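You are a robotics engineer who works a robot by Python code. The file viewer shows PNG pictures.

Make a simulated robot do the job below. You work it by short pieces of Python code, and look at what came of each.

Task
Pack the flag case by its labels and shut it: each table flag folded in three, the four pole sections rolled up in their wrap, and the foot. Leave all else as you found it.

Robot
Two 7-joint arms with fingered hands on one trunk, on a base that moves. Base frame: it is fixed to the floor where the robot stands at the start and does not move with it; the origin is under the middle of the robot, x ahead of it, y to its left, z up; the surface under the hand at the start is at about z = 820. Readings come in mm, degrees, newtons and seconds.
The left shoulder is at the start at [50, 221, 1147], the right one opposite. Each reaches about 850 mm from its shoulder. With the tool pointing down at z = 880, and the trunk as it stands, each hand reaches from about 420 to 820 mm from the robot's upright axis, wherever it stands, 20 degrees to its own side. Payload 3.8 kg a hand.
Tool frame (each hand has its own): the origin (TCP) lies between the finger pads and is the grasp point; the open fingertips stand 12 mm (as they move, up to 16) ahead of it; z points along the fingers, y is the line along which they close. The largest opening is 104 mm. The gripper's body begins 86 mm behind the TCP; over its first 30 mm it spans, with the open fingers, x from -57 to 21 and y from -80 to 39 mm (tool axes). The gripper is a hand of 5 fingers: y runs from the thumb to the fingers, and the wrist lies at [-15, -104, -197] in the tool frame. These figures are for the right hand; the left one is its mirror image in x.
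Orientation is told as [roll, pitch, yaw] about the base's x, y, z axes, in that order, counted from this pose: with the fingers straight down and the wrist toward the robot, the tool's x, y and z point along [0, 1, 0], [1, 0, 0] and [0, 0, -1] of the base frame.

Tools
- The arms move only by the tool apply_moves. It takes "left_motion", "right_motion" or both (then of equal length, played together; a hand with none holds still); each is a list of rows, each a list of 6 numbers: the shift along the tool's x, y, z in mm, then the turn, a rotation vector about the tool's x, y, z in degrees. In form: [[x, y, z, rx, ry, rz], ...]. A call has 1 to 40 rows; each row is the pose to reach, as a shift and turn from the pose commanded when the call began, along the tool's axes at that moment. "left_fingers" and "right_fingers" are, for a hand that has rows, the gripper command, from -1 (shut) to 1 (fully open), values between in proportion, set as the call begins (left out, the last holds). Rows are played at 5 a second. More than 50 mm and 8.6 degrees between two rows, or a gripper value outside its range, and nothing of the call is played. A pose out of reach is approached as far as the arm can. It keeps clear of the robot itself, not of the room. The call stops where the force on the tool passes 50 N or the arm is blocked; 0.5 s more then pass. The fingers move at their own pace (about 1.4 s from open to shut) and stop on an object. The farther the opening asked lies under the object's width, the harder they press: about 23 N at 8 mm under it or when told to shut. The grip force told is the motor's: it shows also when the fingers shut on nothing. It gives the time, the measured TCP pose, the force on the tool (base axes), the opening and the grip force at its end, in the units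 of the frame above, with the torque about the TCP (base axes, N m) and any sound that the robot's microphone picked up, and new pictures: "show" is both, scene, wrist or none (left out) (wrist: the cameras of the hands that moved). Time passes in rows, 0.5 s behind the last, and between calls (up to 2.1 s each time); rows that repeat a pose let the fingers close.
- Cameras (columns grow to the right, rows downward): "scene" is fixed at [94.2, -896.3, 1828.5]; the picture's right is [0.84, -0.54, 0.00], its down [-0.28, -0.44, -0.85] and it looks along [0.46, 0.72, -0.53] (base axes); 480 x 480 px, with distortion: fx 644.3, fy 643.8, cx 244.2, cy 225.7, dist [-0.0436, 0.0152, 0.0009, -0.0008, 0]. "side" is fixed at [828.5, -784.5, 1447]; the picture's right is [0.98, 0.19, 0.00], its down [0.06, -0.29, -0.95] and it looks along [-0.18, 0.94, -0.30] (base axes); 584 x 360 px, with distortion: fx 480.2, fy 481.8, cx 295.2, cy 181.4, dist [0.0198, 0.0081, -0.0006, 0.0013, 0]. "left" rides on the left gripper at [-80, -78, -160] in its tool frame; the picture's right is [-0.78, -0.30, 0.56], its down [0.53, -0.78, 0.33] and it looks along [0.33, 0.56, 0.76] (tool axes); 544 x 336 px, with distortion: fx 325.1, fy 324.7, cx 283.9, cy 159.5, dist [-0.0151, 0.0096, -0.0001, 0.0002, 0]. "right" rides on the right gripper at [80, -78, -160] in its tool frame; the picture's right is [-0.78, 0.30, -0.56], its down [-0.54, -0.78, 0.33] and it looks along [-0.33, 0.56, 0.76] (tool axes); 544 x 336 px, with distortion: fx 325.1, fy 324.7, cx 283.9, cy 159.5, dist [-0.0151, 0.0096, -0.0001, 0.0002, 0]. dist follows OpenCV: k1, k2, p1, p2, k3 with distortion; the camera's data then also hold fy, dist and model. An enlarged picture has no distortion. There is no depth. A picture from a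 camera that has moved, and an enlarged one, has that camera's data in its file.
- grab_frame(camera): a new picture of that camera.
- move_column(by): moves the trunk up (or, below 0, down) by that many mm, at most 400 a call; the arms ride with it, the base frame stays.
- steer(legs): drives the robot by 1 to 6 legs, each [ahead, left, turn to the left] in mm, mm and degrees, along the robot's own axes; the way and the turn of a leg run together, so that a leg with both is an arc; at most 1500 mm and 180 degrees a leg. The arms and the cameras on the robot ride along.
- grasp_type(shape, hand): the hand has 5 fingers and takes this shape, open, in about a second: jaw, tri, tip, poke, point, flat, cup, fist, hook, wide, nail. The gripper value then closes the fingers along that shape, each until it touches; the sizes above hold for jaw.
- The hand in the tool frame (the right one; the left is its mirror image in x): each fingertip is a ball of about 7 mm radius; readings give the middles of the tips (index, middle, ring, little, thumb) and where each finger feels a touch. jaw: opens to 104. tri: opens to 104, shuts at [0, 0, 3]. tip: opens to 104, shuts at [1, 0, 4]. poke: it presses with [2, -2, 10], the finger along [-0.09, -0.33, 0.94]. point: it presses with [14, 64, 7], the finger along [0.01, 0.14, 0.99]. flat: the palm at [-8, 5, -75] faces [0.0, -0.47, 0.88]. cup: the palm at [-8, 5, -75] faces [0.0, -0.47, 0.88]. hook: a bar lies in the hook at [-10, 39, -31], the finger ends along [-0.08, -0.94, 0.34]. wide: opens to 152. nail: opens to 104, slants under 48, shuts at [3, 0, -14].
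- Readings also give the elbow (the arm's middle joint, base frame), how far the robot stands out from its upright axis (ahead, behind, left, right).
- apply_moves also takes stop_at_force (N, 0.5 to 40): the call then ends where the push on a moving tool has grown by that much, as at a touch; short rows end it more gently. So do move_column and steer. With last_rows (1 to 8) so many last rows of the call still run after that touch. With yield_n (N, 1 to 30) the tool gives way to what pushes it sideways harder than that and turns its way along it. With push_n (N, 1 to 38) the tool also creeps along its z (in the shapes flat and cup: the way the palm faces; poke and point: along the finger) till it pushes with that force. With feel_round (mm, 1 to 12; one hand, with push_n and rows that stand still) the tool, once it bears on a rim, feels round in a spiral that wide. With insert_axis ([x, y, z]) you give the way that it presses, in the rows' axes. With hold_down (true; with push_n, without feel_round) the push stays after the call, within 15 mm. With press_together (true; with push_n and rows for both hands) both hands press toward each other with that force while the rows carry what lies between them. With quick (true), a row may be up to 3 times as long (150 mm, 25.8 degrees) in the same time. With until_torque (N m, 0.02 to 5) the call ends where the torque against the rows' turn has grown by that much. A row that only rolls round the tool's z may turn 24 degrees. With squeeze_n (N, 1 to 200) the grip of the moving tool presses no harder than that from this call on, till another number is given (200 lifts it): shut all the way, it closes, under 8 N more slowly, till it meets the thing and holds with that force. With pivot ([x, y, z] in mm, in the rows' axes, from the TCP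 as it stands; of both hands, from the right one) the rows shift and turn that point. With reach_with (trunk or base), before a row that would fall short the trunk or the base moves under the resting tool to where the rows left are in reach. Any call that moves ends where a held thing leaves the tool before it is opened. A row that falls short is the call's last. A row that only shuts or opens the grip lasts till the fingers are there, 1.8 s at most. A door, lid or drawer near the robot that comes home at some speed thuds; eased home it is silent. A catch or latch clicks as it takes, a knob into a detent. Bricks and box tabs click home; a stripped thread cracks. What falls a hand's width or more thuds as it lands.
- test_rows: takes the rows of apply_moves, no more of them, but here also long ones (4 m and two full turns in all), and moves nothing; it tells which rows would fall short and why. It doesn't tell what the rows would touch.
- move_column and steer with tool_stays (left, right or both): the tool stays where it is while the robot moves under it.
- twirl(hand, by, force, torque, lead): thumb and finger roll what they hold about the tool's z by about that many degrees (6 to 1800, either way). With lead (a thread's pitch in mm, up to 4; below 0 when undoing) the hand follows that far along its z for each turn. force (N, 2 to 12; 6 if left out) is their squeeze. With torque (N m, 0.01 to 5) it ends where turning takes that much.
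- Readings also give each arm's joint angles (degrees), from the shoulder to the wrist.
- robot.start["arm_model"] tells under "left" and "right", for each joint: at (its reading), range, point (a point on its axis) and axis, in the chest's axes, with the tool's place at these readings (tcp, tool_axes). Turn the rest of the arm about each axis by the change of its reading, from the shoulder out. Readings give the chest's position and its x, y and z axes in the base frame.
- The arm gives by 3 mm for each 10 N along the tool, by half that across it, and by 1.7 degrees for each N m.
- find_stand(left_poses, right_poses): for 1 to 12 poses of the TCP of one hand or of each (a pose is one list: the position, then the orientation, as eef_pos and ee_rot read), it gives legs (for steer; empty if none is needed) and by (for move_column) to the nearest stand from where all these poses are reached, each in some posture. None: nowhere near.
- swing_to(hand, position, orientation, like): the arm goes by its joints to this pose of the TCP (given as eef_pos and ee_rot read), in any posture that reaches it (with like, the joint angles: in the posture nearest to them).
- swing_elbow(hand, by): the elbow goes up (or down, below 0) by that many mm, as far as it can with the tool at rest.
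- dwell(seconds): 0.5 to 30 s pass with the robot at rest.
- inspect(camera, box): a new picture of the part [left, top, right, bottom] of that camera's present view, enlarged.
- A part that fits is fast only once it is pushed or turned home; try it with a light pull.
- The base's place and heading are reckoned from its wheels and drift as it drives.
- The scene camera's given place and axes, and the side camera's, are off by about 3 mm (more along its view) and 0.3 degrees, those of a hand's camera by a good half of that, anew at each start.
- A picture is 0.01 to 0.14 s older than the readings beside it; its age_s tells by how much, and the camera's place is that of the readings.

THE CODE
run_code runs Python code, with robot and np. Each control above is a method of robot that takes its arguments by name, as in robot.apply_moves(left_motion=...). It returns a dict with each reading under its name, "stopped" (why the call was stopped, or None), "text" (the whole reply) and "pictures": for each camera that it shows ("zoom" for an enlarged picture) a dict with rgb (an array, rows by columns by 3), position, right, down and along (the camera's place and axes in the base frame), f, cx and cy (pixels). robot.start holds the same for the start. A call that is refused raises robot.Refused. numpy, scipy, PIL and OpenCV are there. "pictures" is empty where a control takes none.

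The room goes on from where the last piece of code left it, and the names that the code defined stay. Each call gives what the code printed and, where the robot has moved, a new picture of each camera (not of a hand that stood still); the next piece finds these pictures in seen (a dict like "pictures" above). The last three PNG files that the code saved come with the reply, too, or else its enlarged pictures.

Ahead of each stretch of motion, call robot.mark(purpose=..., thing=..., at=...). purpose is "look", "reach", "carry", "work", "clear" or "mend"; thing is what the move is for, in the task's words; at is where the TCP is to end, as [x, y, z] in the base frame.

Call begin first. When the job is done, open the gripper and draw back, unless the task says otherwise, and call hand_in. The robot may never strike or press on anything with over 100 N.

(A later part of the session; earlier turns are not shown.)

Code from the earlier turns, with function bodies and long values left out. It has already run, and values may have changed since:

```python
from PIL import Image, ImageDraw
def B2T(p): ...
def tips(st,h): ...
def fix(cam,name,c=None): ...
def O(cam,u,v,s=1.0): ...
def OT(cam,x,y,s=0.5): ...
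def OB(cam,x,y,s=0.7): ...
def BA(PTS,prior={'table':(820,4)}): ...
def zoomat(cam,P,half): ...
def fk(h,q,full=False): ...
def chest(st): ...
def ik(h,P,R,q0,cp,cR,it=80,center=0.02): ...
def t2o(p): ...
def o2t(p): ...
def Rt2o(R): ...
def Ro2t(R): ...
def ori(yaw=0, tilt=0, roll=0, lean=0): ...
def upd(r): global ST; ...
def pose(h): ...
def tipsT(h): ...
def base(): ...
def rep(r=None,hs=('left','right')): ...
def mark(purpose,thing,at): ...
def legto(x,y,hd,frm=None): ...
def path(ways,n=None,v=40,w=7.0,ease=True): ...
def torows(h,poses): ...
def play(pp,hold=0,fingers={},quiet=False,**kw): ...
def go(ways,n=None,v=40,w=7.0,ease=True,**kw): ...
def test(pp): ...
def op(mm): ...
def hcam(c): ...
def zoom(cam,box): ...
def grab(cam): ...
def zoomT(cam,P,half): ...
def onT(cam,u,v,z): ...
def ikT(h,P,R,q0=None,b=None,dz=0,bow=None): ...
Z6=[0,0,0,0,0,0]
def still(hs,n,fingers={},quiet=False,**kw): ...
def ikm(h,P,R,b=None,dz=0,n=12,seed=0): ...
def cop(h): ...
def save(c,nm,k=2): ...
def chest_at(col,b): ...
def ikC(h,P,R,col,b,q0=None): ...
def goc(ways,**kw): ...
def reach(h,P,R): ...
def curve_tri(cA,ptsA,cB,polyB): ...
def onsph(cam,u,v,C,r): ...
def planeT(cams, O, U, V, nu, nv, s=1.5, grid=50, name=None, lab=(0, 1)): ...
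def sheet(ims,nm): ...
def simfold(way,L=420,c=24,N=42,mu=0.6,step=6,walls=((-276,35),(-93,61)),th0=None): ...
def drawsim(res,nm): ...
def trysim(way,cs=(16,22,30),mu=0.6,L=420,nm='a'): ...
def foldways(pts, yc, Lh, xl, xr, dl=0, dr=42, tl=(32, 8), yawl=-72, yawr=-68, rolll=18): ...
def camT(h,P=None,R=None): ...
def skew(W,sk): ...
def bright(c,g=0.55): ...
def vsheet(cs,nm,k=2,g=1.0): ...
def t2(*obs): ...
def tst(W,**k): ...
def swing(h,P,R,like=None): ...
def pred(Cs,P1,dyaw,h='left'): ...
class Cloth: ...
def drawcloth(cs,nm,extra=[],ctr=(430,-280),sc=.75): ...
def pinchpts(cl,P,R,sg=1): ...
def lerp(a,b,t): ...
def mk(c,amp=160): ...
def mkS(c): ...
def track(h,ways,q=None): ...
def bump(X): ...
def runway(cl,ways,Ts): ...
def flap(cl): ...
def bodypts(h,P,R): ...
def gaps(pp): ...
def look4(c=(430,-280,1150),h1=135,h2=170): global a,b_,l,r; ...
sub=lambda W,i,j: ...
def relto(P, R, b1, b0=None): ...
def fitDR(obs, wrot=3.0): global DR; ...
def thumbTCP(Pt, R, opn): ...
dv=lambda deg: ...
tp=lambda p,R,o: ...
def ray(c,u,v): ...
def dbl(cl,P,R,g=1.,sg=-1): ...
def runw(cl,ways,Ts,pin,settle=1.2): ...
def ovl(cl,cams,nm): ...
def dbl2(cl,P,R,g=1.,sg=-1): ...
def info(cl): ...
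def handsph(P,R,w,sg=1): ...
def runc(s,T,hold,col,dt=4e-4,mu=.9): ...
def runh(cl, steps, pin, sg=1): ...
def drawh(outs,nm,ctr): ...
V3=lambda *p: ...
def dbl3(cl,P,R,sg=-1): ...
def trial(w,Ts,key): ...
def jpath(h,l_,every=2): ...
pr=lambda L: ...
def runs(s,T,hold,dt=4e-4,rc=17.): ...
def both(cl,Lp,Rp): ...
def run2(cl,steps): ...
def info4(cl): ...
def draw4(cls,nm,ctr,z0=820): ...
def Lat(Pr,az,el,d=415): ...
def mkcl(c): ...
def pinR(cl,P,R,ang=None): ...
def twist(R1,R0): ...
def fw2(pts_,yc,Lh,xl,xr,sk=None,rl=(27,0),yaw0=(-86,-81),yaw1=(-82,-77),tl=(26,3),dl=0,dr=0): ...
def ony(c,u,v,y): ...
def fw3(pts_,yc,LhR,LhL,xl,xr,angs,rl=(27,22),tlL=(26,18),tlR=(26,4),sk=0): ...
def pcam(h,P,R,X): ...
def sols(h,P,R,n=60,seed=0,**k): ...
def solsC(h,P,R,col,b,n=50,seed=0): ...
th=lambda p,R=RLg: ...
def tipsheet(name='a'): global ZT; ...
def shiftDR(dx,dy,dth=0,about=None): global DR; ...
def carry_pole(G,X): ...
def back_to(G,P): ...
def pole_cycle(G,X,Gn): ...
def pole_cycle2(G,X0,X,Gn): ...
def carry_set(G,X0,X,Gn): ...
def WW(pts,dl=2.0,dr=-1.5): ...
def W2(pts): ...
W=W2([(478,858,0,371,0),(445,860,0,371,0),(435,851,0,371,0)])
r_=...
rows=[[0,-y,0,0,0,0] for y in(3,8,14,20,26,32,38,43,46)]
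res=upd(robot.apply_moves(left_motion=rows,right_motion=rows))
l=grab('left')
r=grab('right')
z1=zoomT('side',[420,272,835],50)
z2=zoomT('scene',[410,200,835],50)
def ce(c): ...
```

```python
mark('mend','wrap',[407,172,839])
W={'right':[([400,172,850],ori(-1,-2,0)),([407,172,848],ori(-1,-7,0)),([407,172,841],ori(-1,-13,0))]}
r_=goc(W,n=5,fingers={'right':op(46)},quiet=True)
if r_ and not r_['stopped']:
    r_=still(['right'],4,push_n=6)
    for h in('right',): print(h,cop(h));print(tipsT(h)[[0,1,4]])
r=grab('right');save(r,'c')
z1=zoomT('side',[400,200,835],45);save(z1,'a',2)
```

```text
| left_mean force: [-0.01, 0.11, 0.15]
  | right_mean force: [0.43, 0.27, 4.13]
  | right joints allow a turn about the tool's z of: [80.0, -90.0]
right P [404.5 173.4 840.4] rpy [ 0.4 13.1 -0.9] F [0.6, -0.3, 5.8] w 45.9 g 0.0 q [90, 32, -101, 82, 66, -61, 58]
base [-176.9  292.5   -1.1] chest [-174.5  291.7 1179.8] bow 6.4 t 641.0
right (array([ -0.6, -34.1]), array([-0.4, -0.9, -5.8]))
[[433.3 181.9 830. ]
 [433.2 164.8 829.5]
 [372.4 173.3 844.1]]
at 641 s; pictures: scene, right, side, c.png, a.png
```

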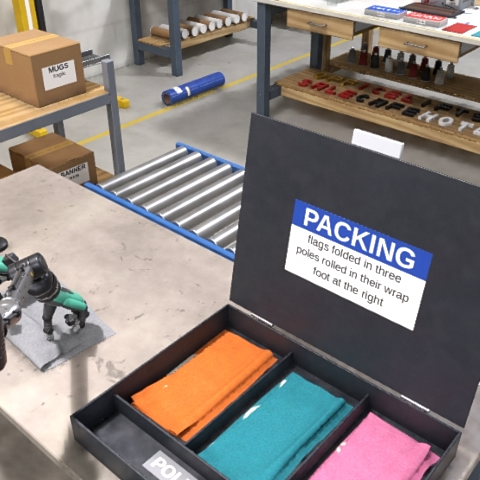

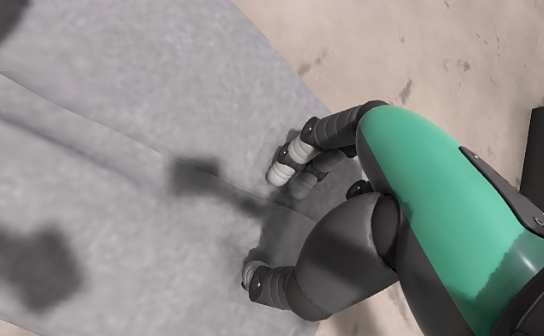

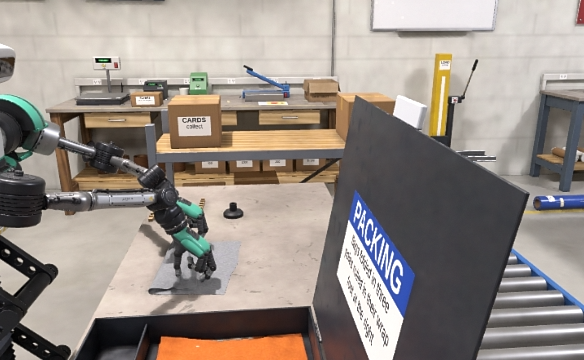

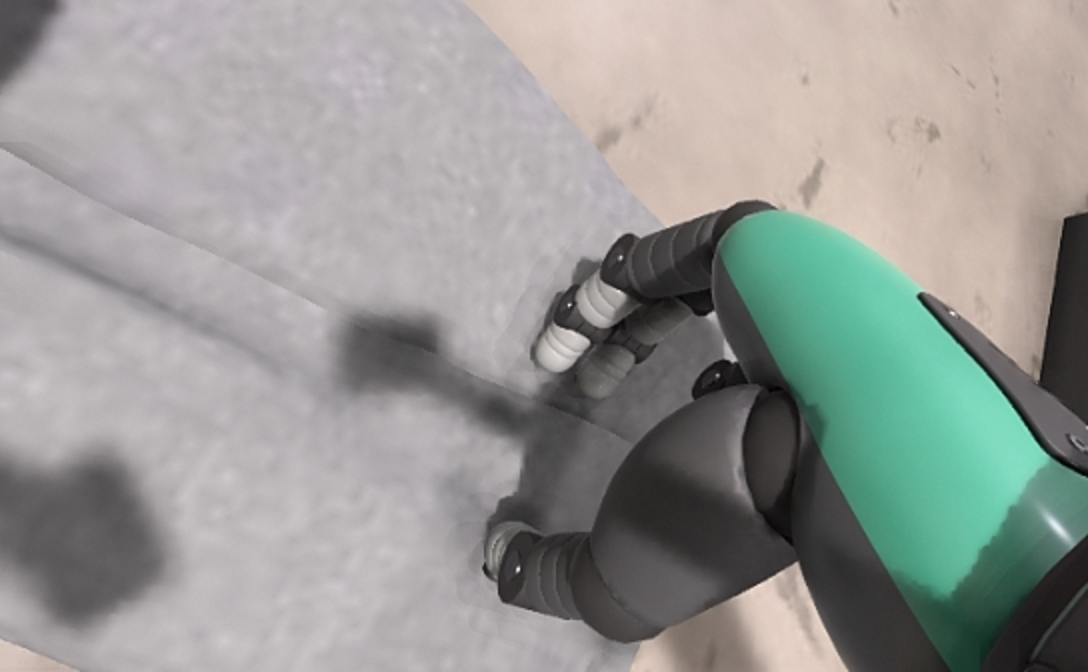

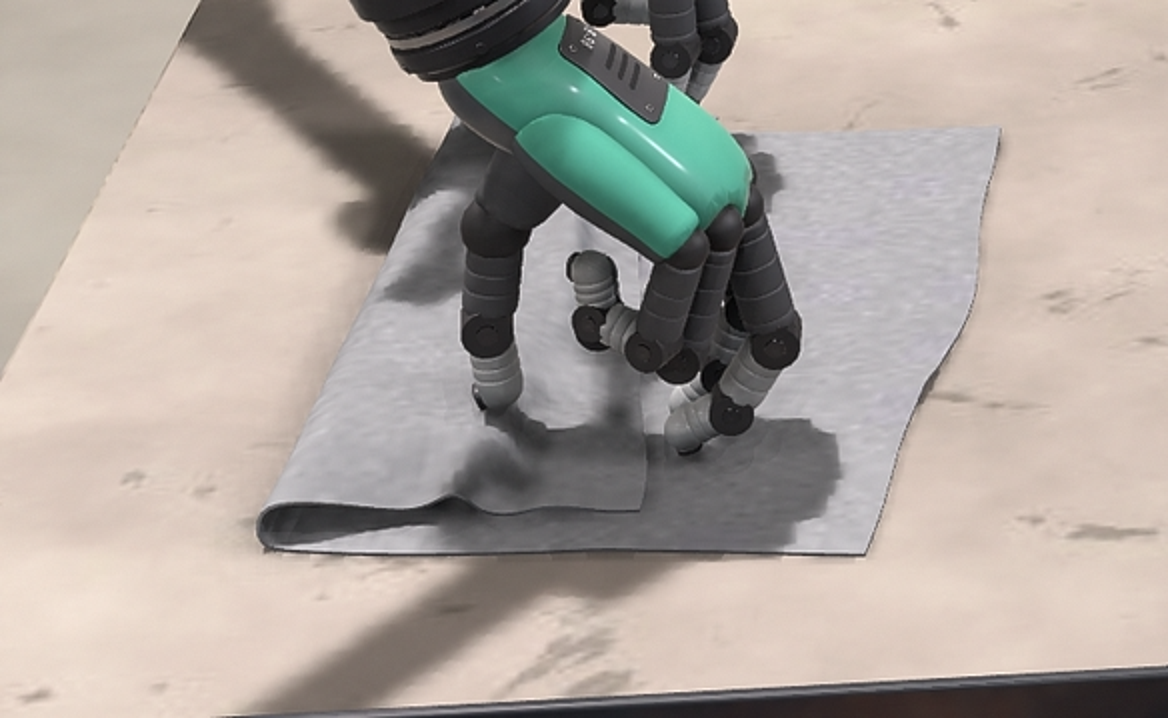

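```python
mark('reach','wrap',[487,255,845])
RR=ori(-8,-1.5,0);RL=ori(-3,-1.5,0)
W={'left':[([392,372,858],ori(-1,0,0)),([445,365,858],ori(-2,-1,0)),([498,357,845],RL)],
   'right':[([408,172,853],ori(-1,-11,0)),([442,164,857],ori(-4,-5,0)),([473,157,845],RR)]}
print(gaps(path(W)))
r_=goc(W,v=28,fingers={'left':op(38),'right':op(38)})
for h in('left','right'): print(tipsT(h)[[0,1,4]])
l=grab('left');r=grab('right');vsheet([l,r],'c',g=0.8)
z1=zoomT('side',[400,272,835],50);save(z1,'a',2)
```

```text
[19, 9, -3, -10, -12, -12]
  | left joints allow a turn about the tool's z of: [60.0, -50.0]
  | right joints allow a turn about the tool's z of: [60.0, -80.0]
left P [500.  357.5 844.6] rpy [-0.2  1.4 -3.3] F [0.6, -0.4, 0.2] w 36.6 g 0.0 q [71, 18, -68, 62, 39, -62, 43]
right P [473.7 156.6 841.3] rpy [-0.4  1.5 -8. ] F [0.3, -0.1, 0.4] w 36.4 g 0.1 q [89, 27, -101, 72, 54, -56, 67]
base [-176.9  292.5   -1.1] chest [-174.   291.8 1179.6] bow 6.4 t 642.9
[[524.6 348.6 839.1]
 [526.3 364.6 839.9]
 [473.8 358.8 841.4]]
[[500.2 160.5 836.8]
 [498.4 143.9 836. ]
 [447.5 160.7 839.3]]
at 643 s; pictures: scene, right, left, side, c.png, a.png
```

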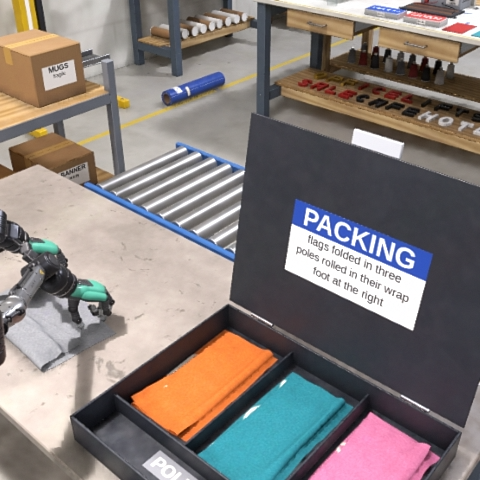

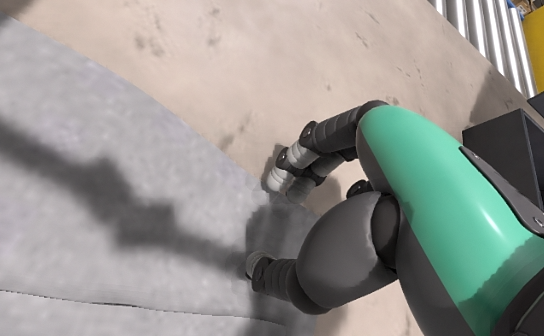

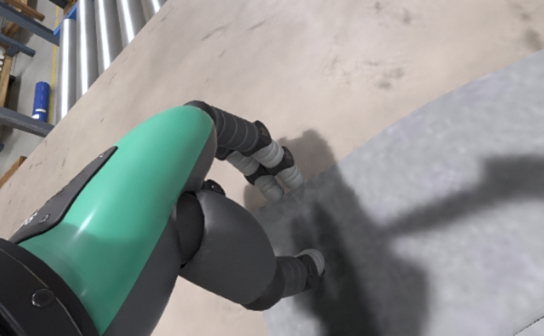

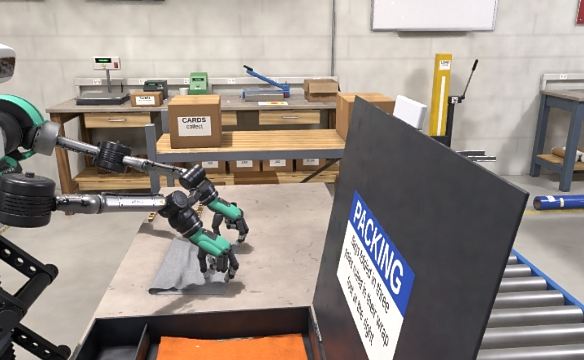

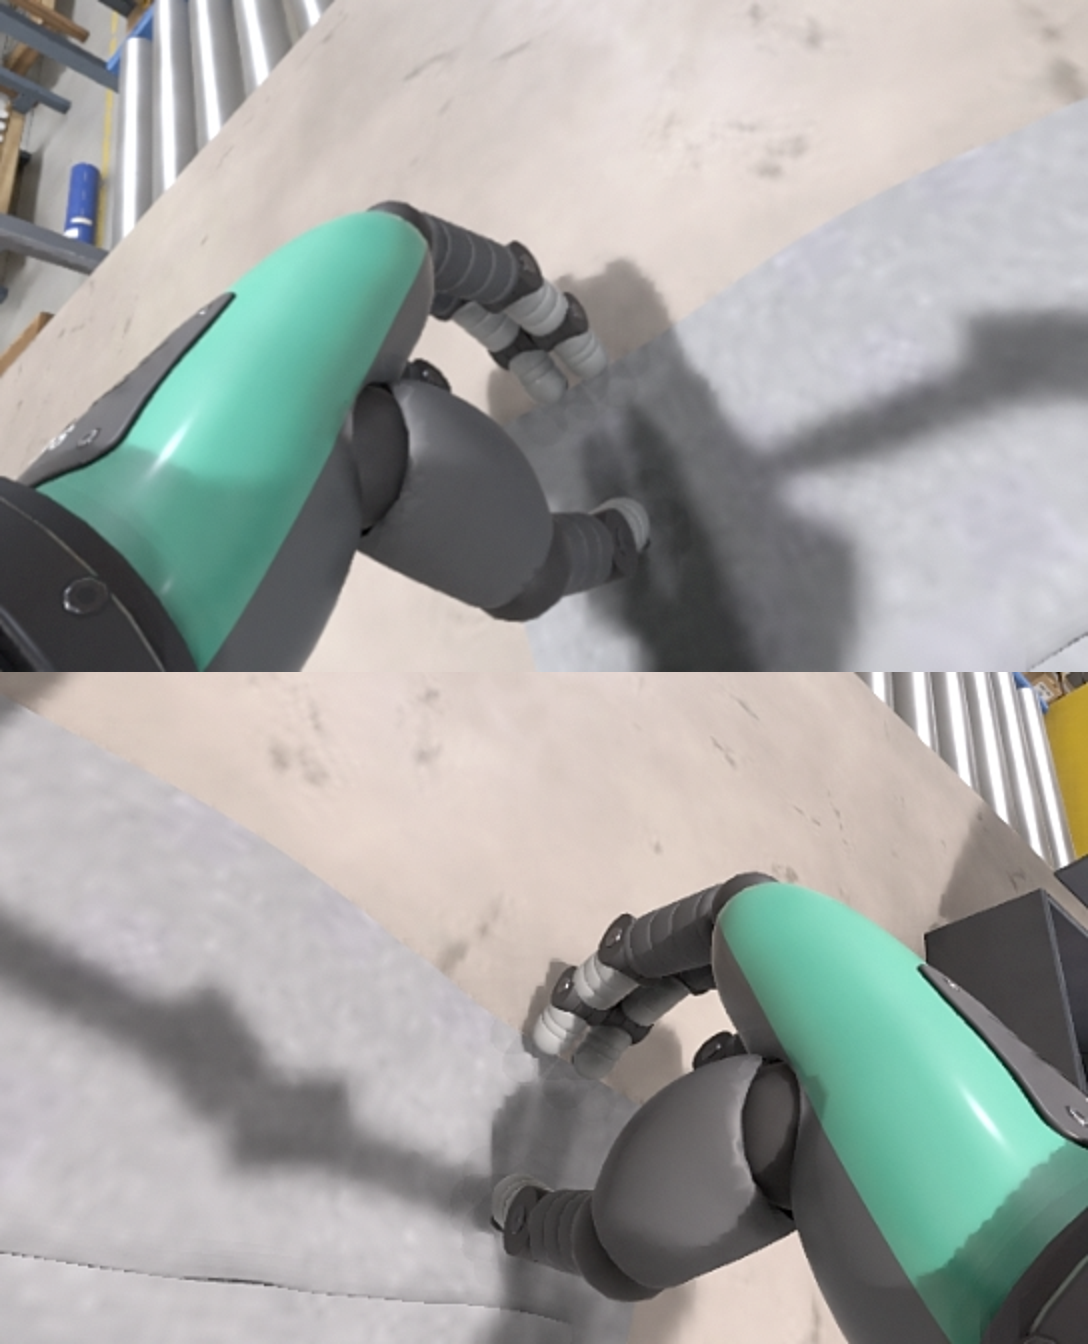

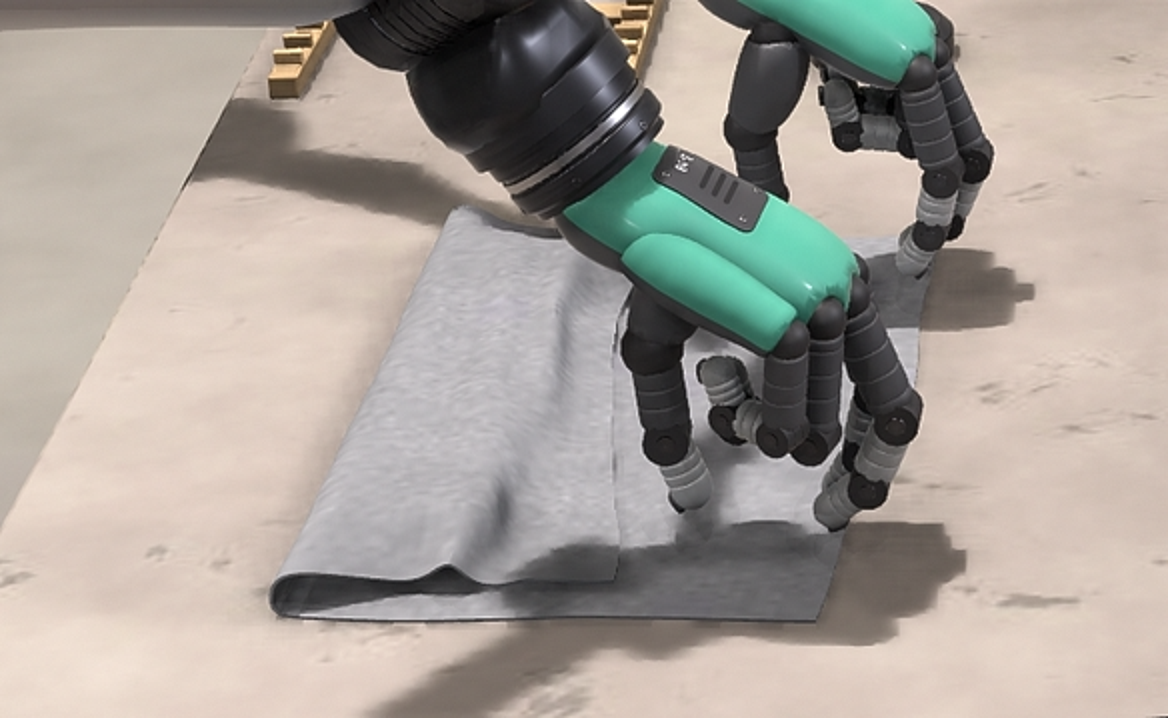

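```python
print('far edge',[onT(l,u/2,v/2,821).round(1) for u,v in[(520,418),(600,372),(700,305),(800,240)]],[onT(r,u/2,(v-672)/2,821).round(1) for u,v in[(640,1103),(580,1072),(510,1032),(400,943)]])
print('flap edge',[onT(r,u/2,(v-672)/2,823).round() for u,v in[(560,1320),(400,1300),(200,1278),(5,1252)]])
mark('reach','wrap',[487,255,833])
r_=goc({'left':[([499,357.5,834.5],RL)],'right':[([472.5,156.6,834.5],RR)]},n=3,quiet=True)
if r_ and not r_['stopped']:
    r_=still(['left','right'],4,push_n=6.5)
    for h in('left','right'): print(h,cop(h));print(tipsT(h)[[0,1,4]])
a=zoomT('left',[500,357,825],70);b=zoomT('right',[475,157,825],70);vsheet([a,b],'c',g=0.7)
```

```text
far edge [array([530.5, 387.1, 821. ]), array([526.8, 351.4, 821. ]), array([525.5, 310.2, 821. ]), array([523.7, 273.9, 821. ])] [array([498.4, 111.3, 821. ]), array([499.6, 138.9, 821. ]), array([502.2, 168.5, 821. ]), array([514. , 212.7, 821. ])]
flap edge [array([422., 129., 823.]), array([417., 179., 823.]), array([412., 227., 823.]), array([409., 263., 823.])]
  | left_mean force: [0.29, 0.51, 3.9]
  | right_mean force: [0.16, -0.28, 4.49]
  | left joints allow a turn about the tool's z of: [60.0, -50.0]
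  | right joints allow a turn about the tool's z of: [60.0, -80.0]
left P [499.6 357.  832.2] rpy [ 0.1  1.2 -2.7] F [0.1, 0.7, 4.0] w 38.1 g 0.0 q [70, 17, -68, 60, 38, -61, 44]
right P [473.4 156.1 831.7] rpy [ 0.1  0.8 -8.1] F [0.5, 0.2, 5.1] w 37.5 g 0.0 q [88, 27, -101, 72, 52, -55, 69]
base [-176.9  292.5   -1.1] chest [-173.7  291.4 1179.4] bow 6.4 t 645.0
left (array([-13.3,  35.1]), array([ 0.6,  0.2, -4. ]))
[[524.1 347.  827.6]
 [525.9 364.4 827.7]
 [473.4 358.  828.9]]
right (array([ 6. , 26.4]), array([ 0.1,  0.5, -5.1]))
[[500.5 161.3 827.3]
 [498.2 143.3 826.6]
 [447.3 160.2 829.4]]
at 645 s; pictures: scene, right, left, side, c.png
```

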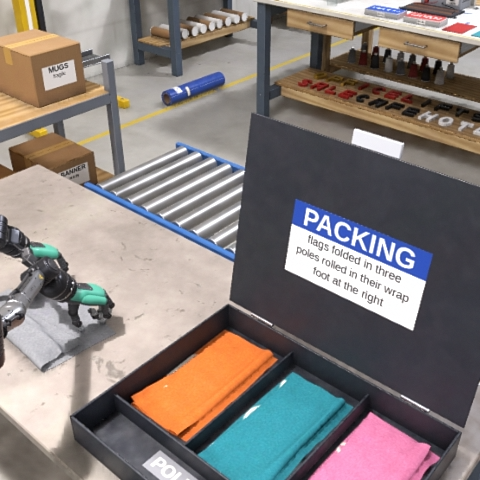

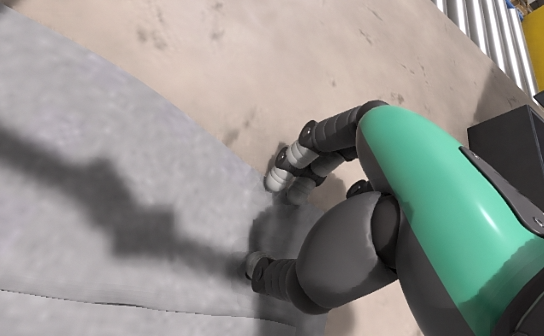

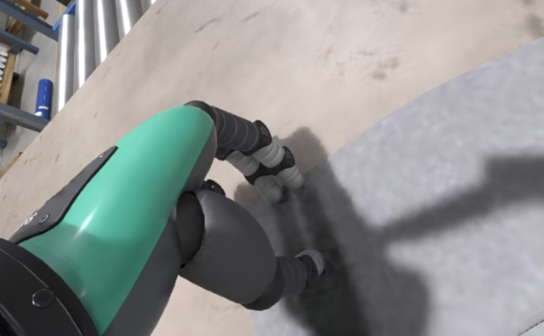

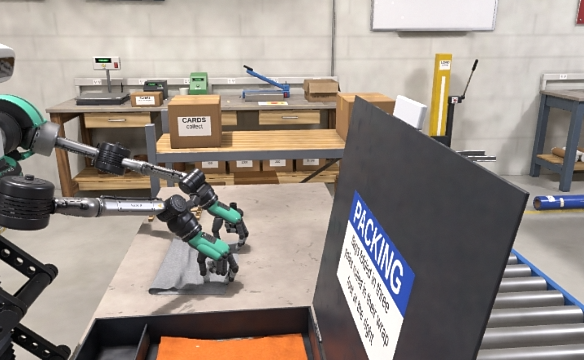

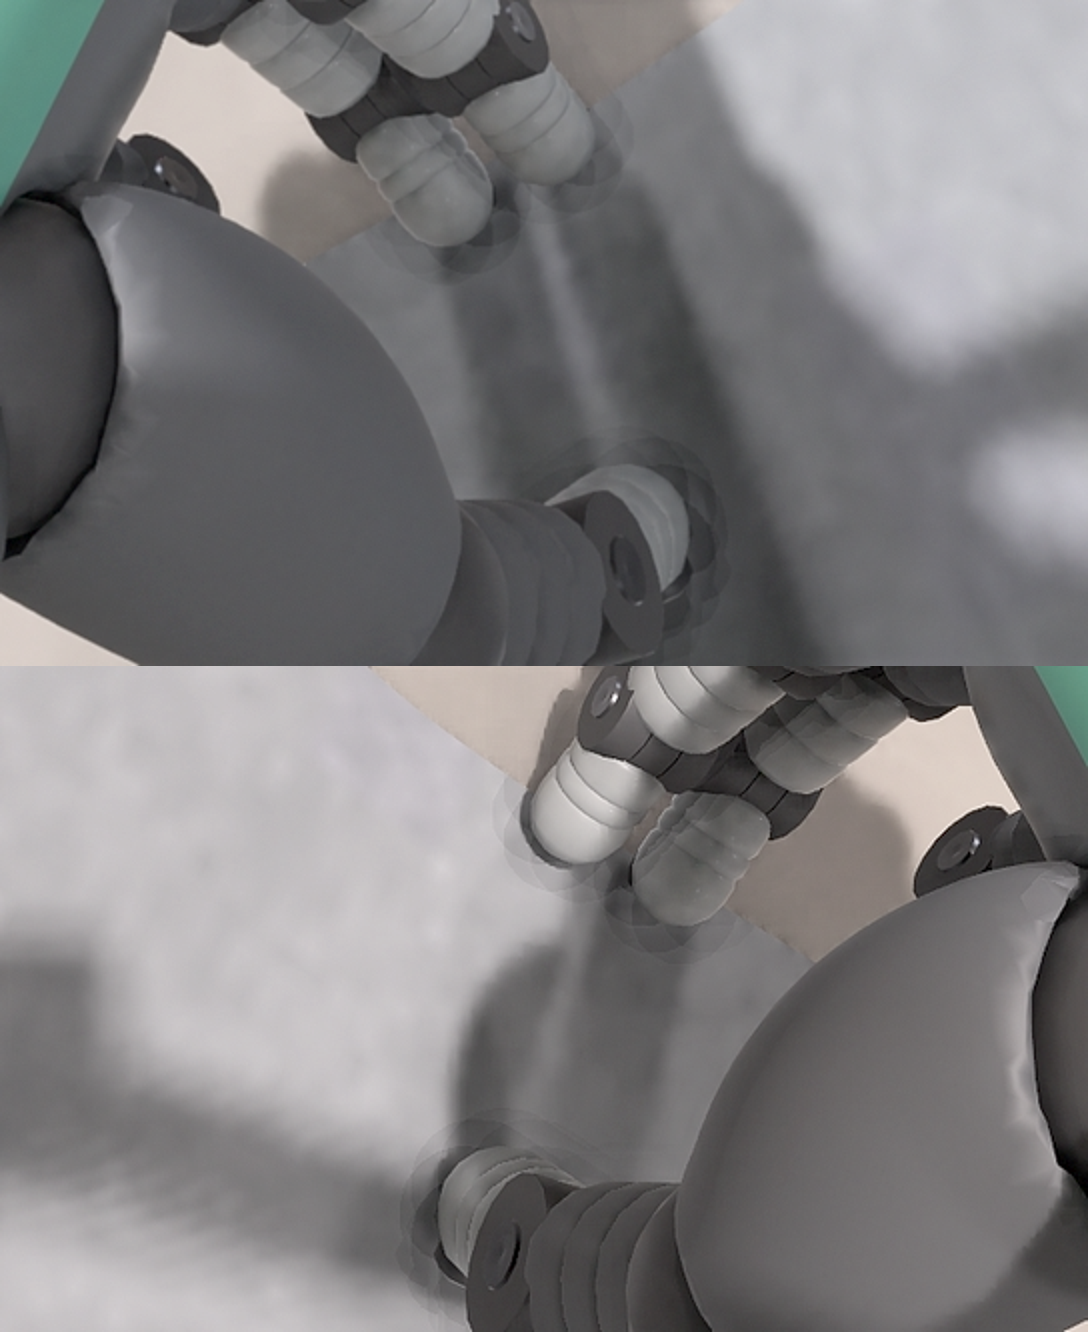

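```python
mark('work','wrap',[470,255,832])
res=upd(robot.apply_moves(left_motion=[[0,0,0,-0.6,0,0],[0,0,0,-1.0,0,0]],right_motion=[[0,0,0,-0.4,0,0],[0,0,0,-0.6,0,0]],push_n=6.5))
print([cop(h) for h in('left','right')])
rows=[[0,-6,0,-0.3,0,0],[0,-11,0,-0.6,0,0],[0,-14,0,-0.8,0,0]]+[[0,-15,0,-0.8,0,0]]*2
res=upd(robot.apply_moves(left_motion=rows,right_motion=rows,left_fingers=-1,right_fingers=-1,push_n=6,squeeze_n=12))
print([cop(h) for h in('left','right')])
res=upd(robot.apply_moves(left_motion=[Z6]*3,right_motion=[Z6]*3,left_fingers=-1,right_fingers=-1,push_n=3.5,squeeze_n=12))
rep(res)
for h in('left','right'): print(h,cop(h));print(tipsT(h)[[0,1,4]])
a=zoomT('left',[483,357,830],70);b=zoomT('right',[458,157,830],70);vsheet([a,b],'c',g=0.7)
z1=zoomT('side',[420,272,835],50);save(z1,'a',2)
```

```text
[(array([-5.6, 29.1]), array([-0.7,  0.1, -5. ])), (array([-7.2, 18.2]), array([ 1.1,  0.7, -7. ]))]
[(array([-3.4, -1.2]), array([-0.5, -0.1, -6.8])), (array([ 2.7, -0.3]), array([ 0.4, -1.2, -7. ]))]
  | left_mean force: [0.39, -0.92, 4.82]
  | right_mean force: [-0.53, 0.82, 4.61]
  | left joints allow a turn about the tool's z of: [70.0, -60.0]
  | right joints allow a turn about the tool's z of: [70.0, -90.0]
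left P [481.1 357.7 833. ] rpy [-0.1 -0.2 -2.9] F [-1.1, -0.6, 3.0] w 0.0 g 12.1 q [68, 21, -69, 69, 35, -62, 48]
right P [457.4 158.9 834.3] rpy [ 0.4 -0.2 -8.1] F [-1.4, 0.7, 3.8] w 0.0 g 11.7 q [87, 30, -101, 78, 48, -56, 73]
base [-176.9  292.5   -1.1] chest [-173.1  291.4 1179.3] bow 6.4 t 648.6
left (array([ -4.7, -11.2]), array([-0.3, -1.2, -3. ]))
[[483.8 348.9 829.1]
 [484.1 368.8 828.8]
 [472.9 358.  829.3]]
right (array([4.8, 5.2]), array([ 1. , -1.2, -3.8]))
[[460.9 167.3 830.2]
 [458.6 151.  830.6]
 [448.9 160.  830.9]]
at 650 s; pictures: scene, right, left, side, c.png, a.png
```

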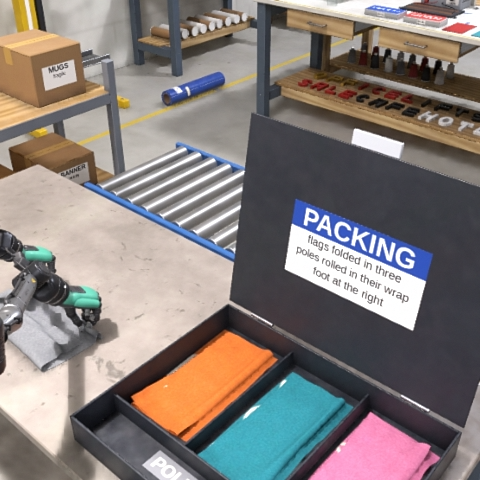

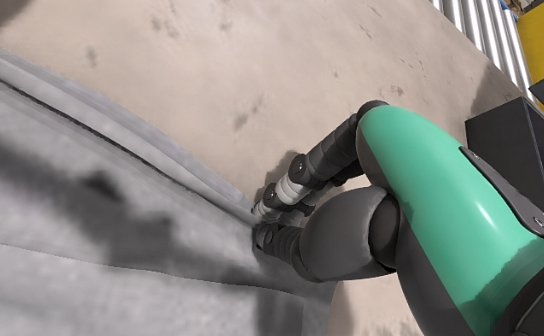

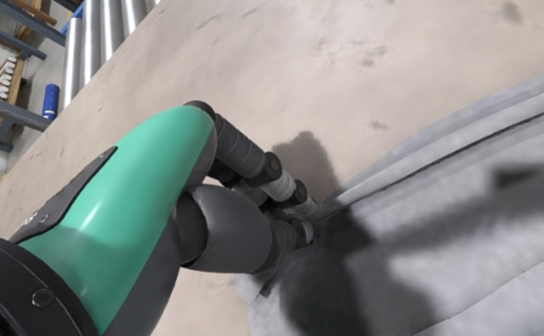

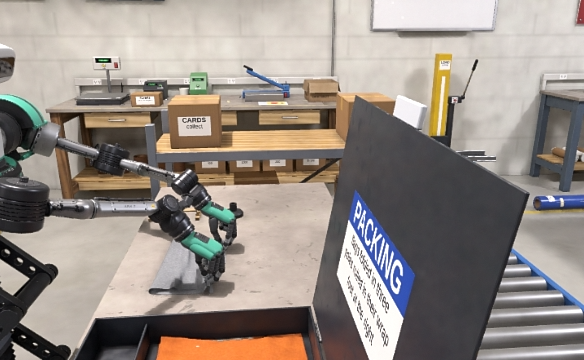

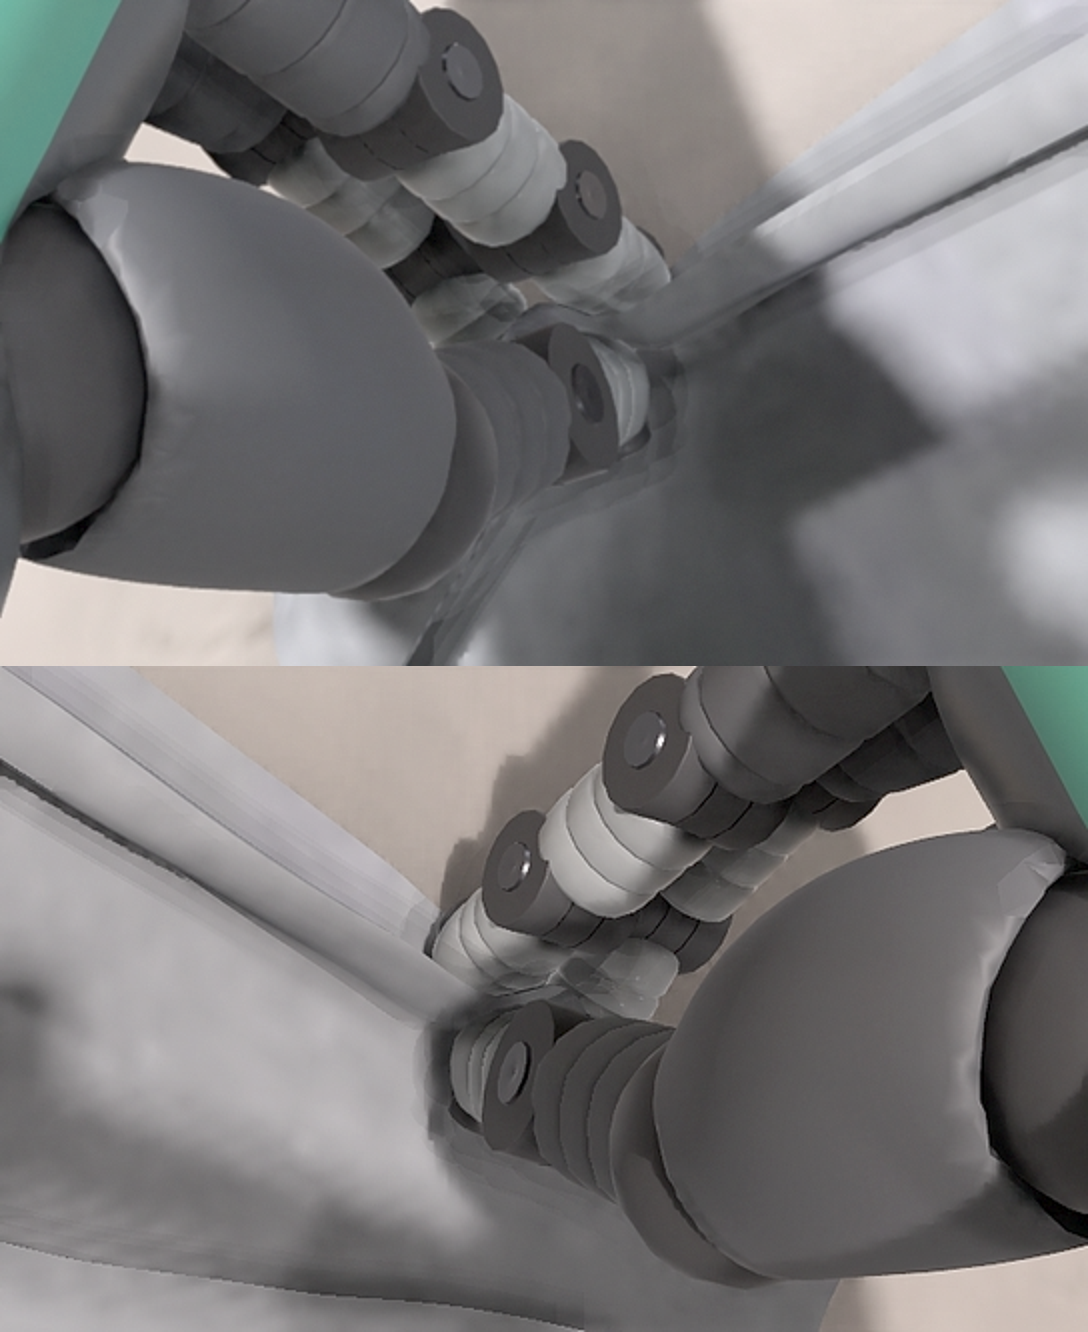

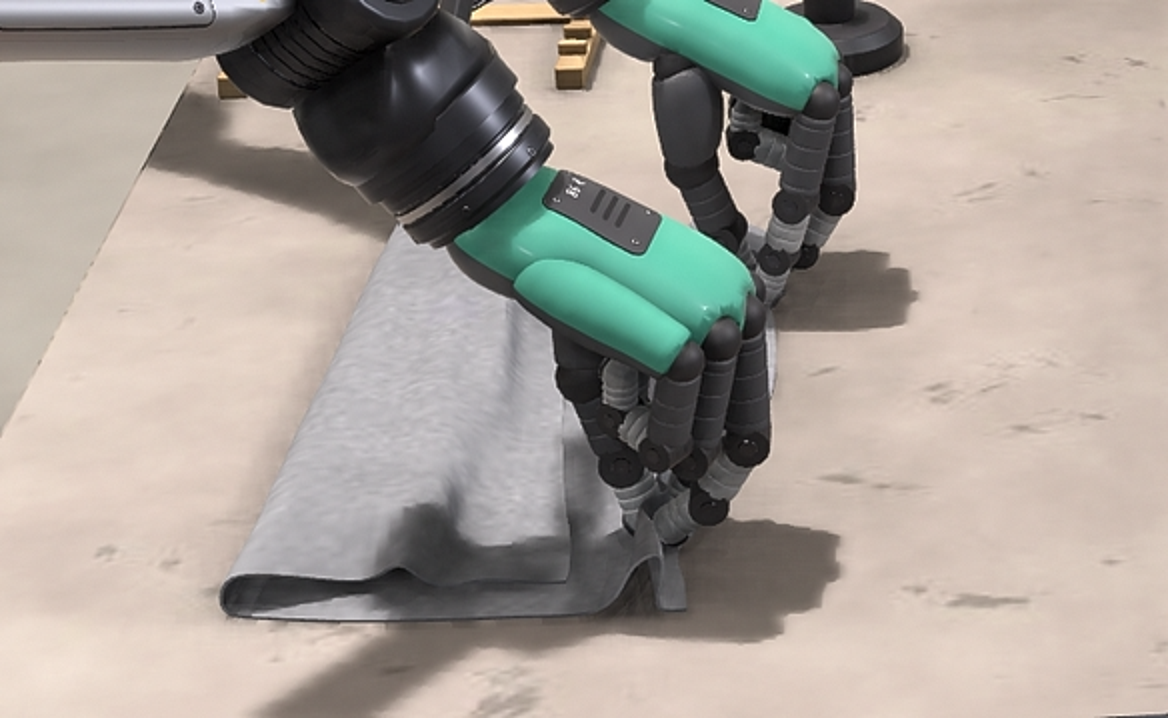

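```python
mark('work','wrap',[387,268,912])
W={'left':[([477,358,852],ori(-3,0,0)),([463,361,878],ori(-3,0,0)),([432,365,906],ori(-3,0,0)),([392,369,920],ori(-3,0,0))],
   'right':[([453,159,851],ori(-7,0,0)),([441,161,872],ori(-6,0,0)),([415,165,895],ori(-4,0,0)),([381,169,905],ori(-3,0,0))]}
r_=goc(W,v=16,hold=1)
l=grab('left');r=grab('right');vsheet([l,r],'c',g=0.8)
z1=zoomT('side',[380,272,855],50);save(z1,'a',2)
z2=zoomT('scene',[370,180,850],50);save(z2,'b',2)
```

```text
| left joints allow a turn about the tool's z of: [130.0, -120.0]
  | right joints allow a turn about the tool's z of: [130.0, -150.0]
left P [395.4 369.1 916.7] rpy [ 0.3  0.1 -2.9] F [0.0, -1.5, -0.7] w 0.0 g 11.9 q [68, 35, -65, 101, 38, -80, 56]
right P [380.4 169.7 902.3] rpy [-0.2 -0.1 -3.3] F [-0.2, 2.1, 0.4] w 0.0 g 12.5 q [94, 42, -99, 104, 49, -67, 75]
base [-176.9  292.5   -1.1] chest [-174.3  292.  1178.5] bow 6.5 t 652.4
at 654 s; pictures: scene, right, left, side, c.png, a.png, b.png
```

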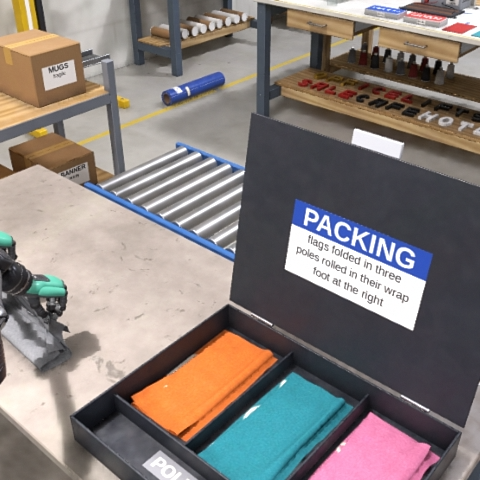

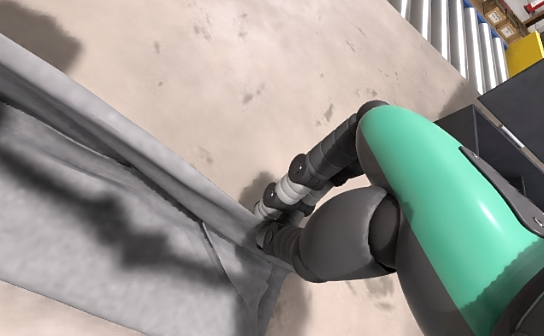

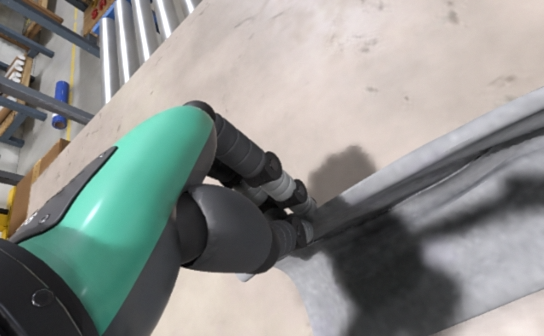

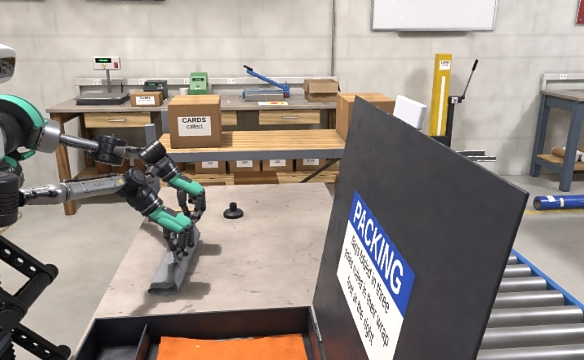

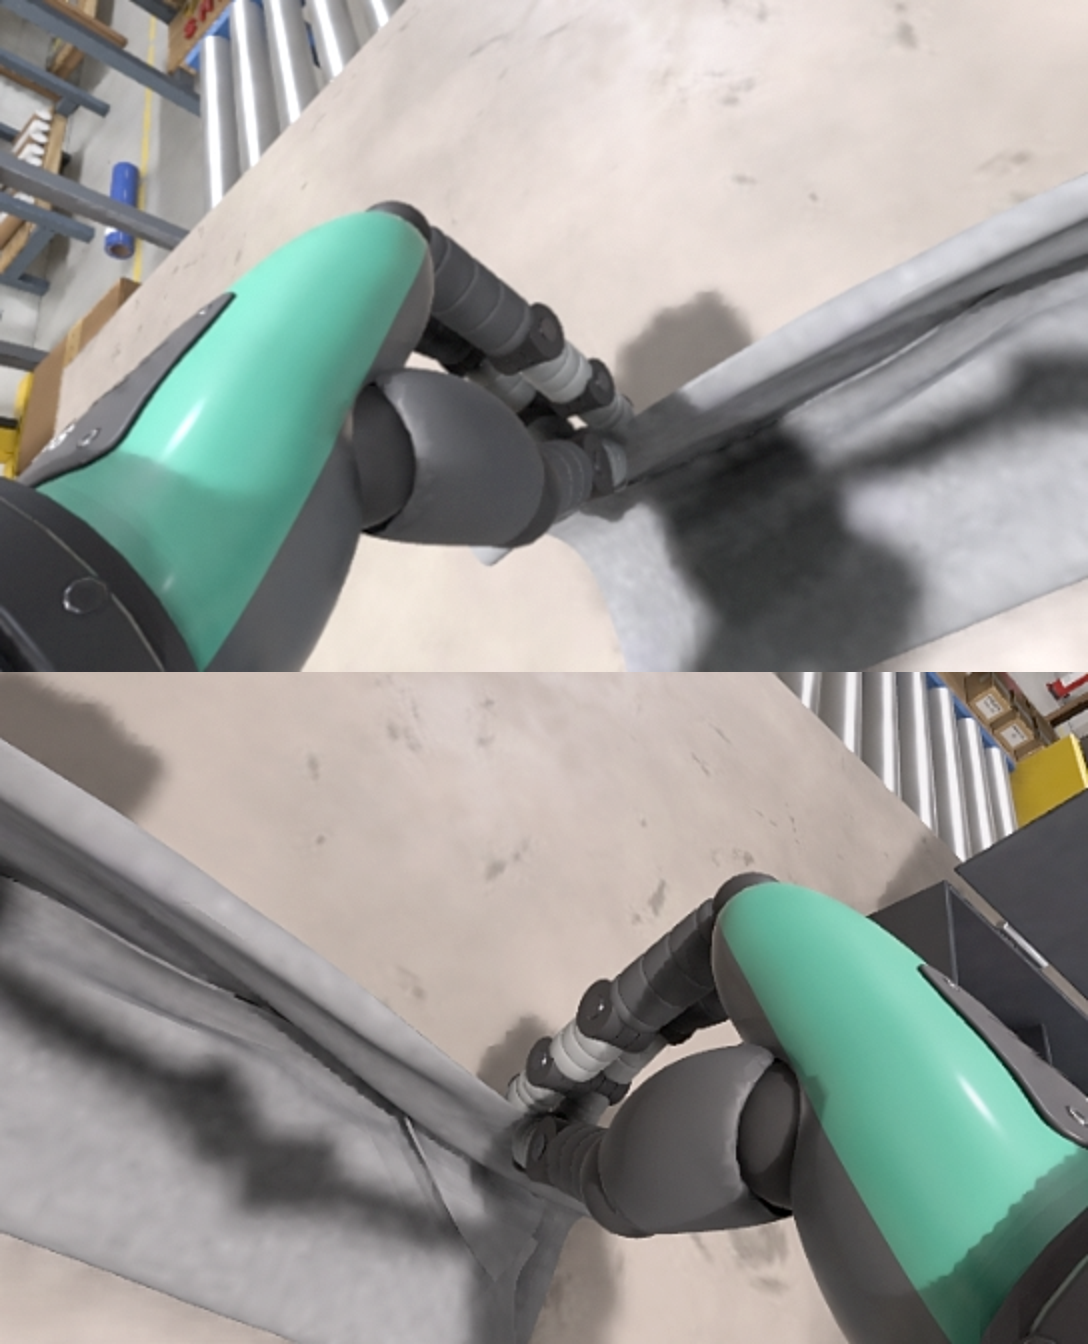

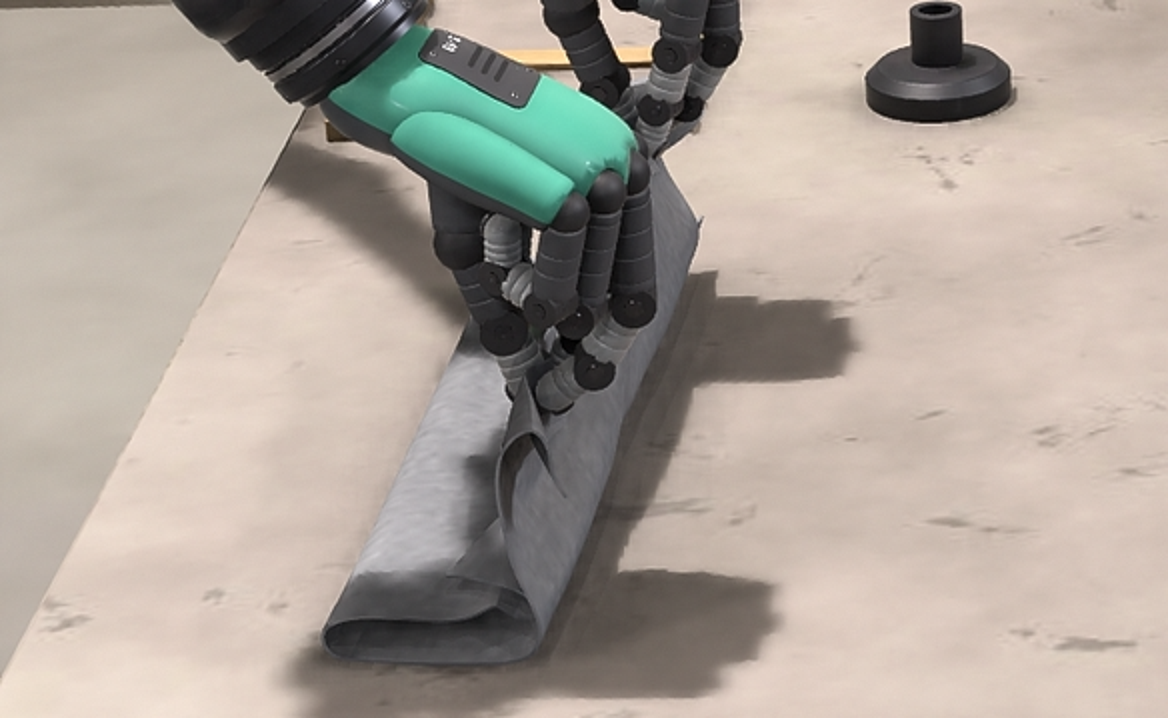

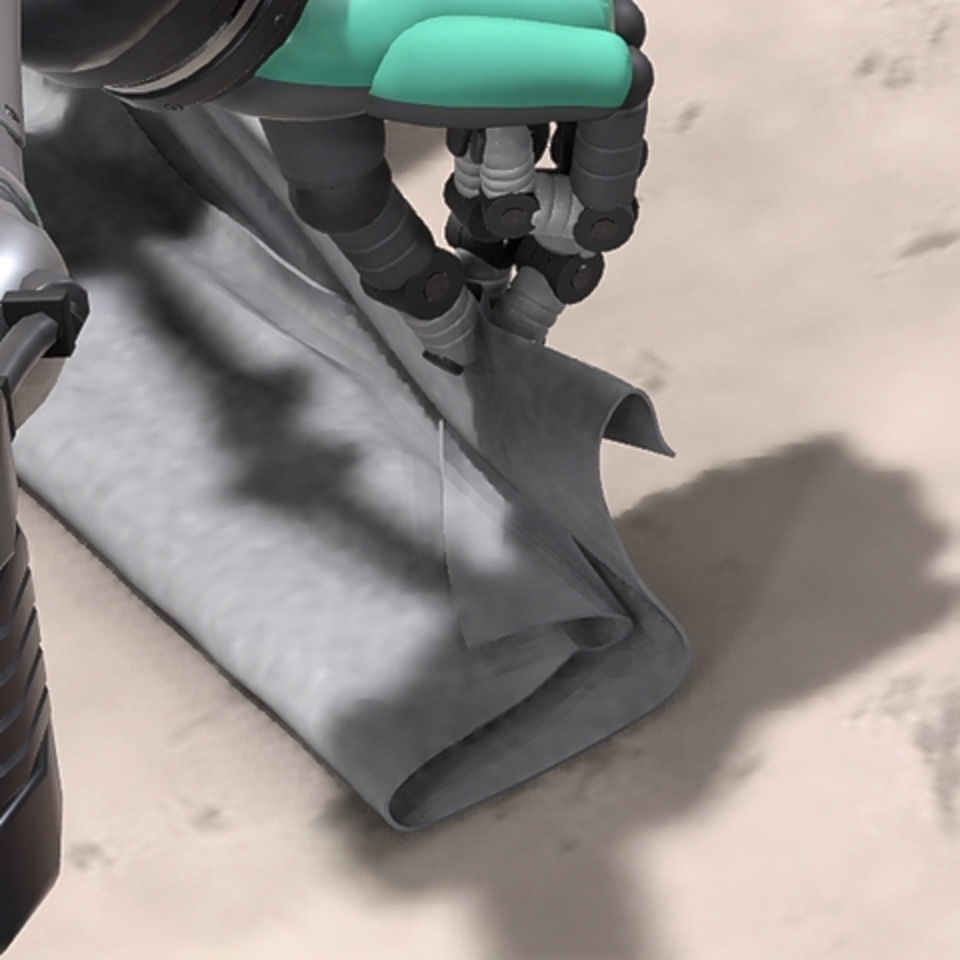

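```python
mark('work','wrap',[362,270,942])
W={'left':[([391,369,926],ori(-3,0,0)),([368,369,949],ori(-3,0,0))],
   'right':[([377,170.5,913],ori(-3,0,0)),([354,170.5,936],ori(-3,0,0))]}
r_=goc(W,v=7,hold=1)
l=grab('left');r=grab('right');vsheet([l,r],'c',g=0.8)
z1=zoomT('side',[360,272,865],50);save(z1,'a',2)
z2=zoomT('scene',[350,180,860],50);save(z2,'b',2)
```

```text
| left joints allow a turn about the tool's z of: [160.0, -140.0]
  | right joints allow a turn about the tool's z of: [130.0, -200.0]
left P [368.1 368.9 949.7] rpy [-0.1 -0.2 -3.4] F [0.8, -1.9, 0.5] w 0.0 g 12.2 q [69, 38, -63, 108, 40, -85, 58]
right P [355.1 169.2 935.7] rpy [ 0.3  0.3 -2.9] F [-0.2, 2.6, 0.0] w 0.0 g 12.3 q [97, 45, -98, 111, 52, -71, 76]
base [-176.9  292.5   -1.1] chest [-174.6  292.2 1179.5] bow 6.3 t 656.2
at 658 s; pictures: scene, right, left, side, c.png, a.png, b.png
```

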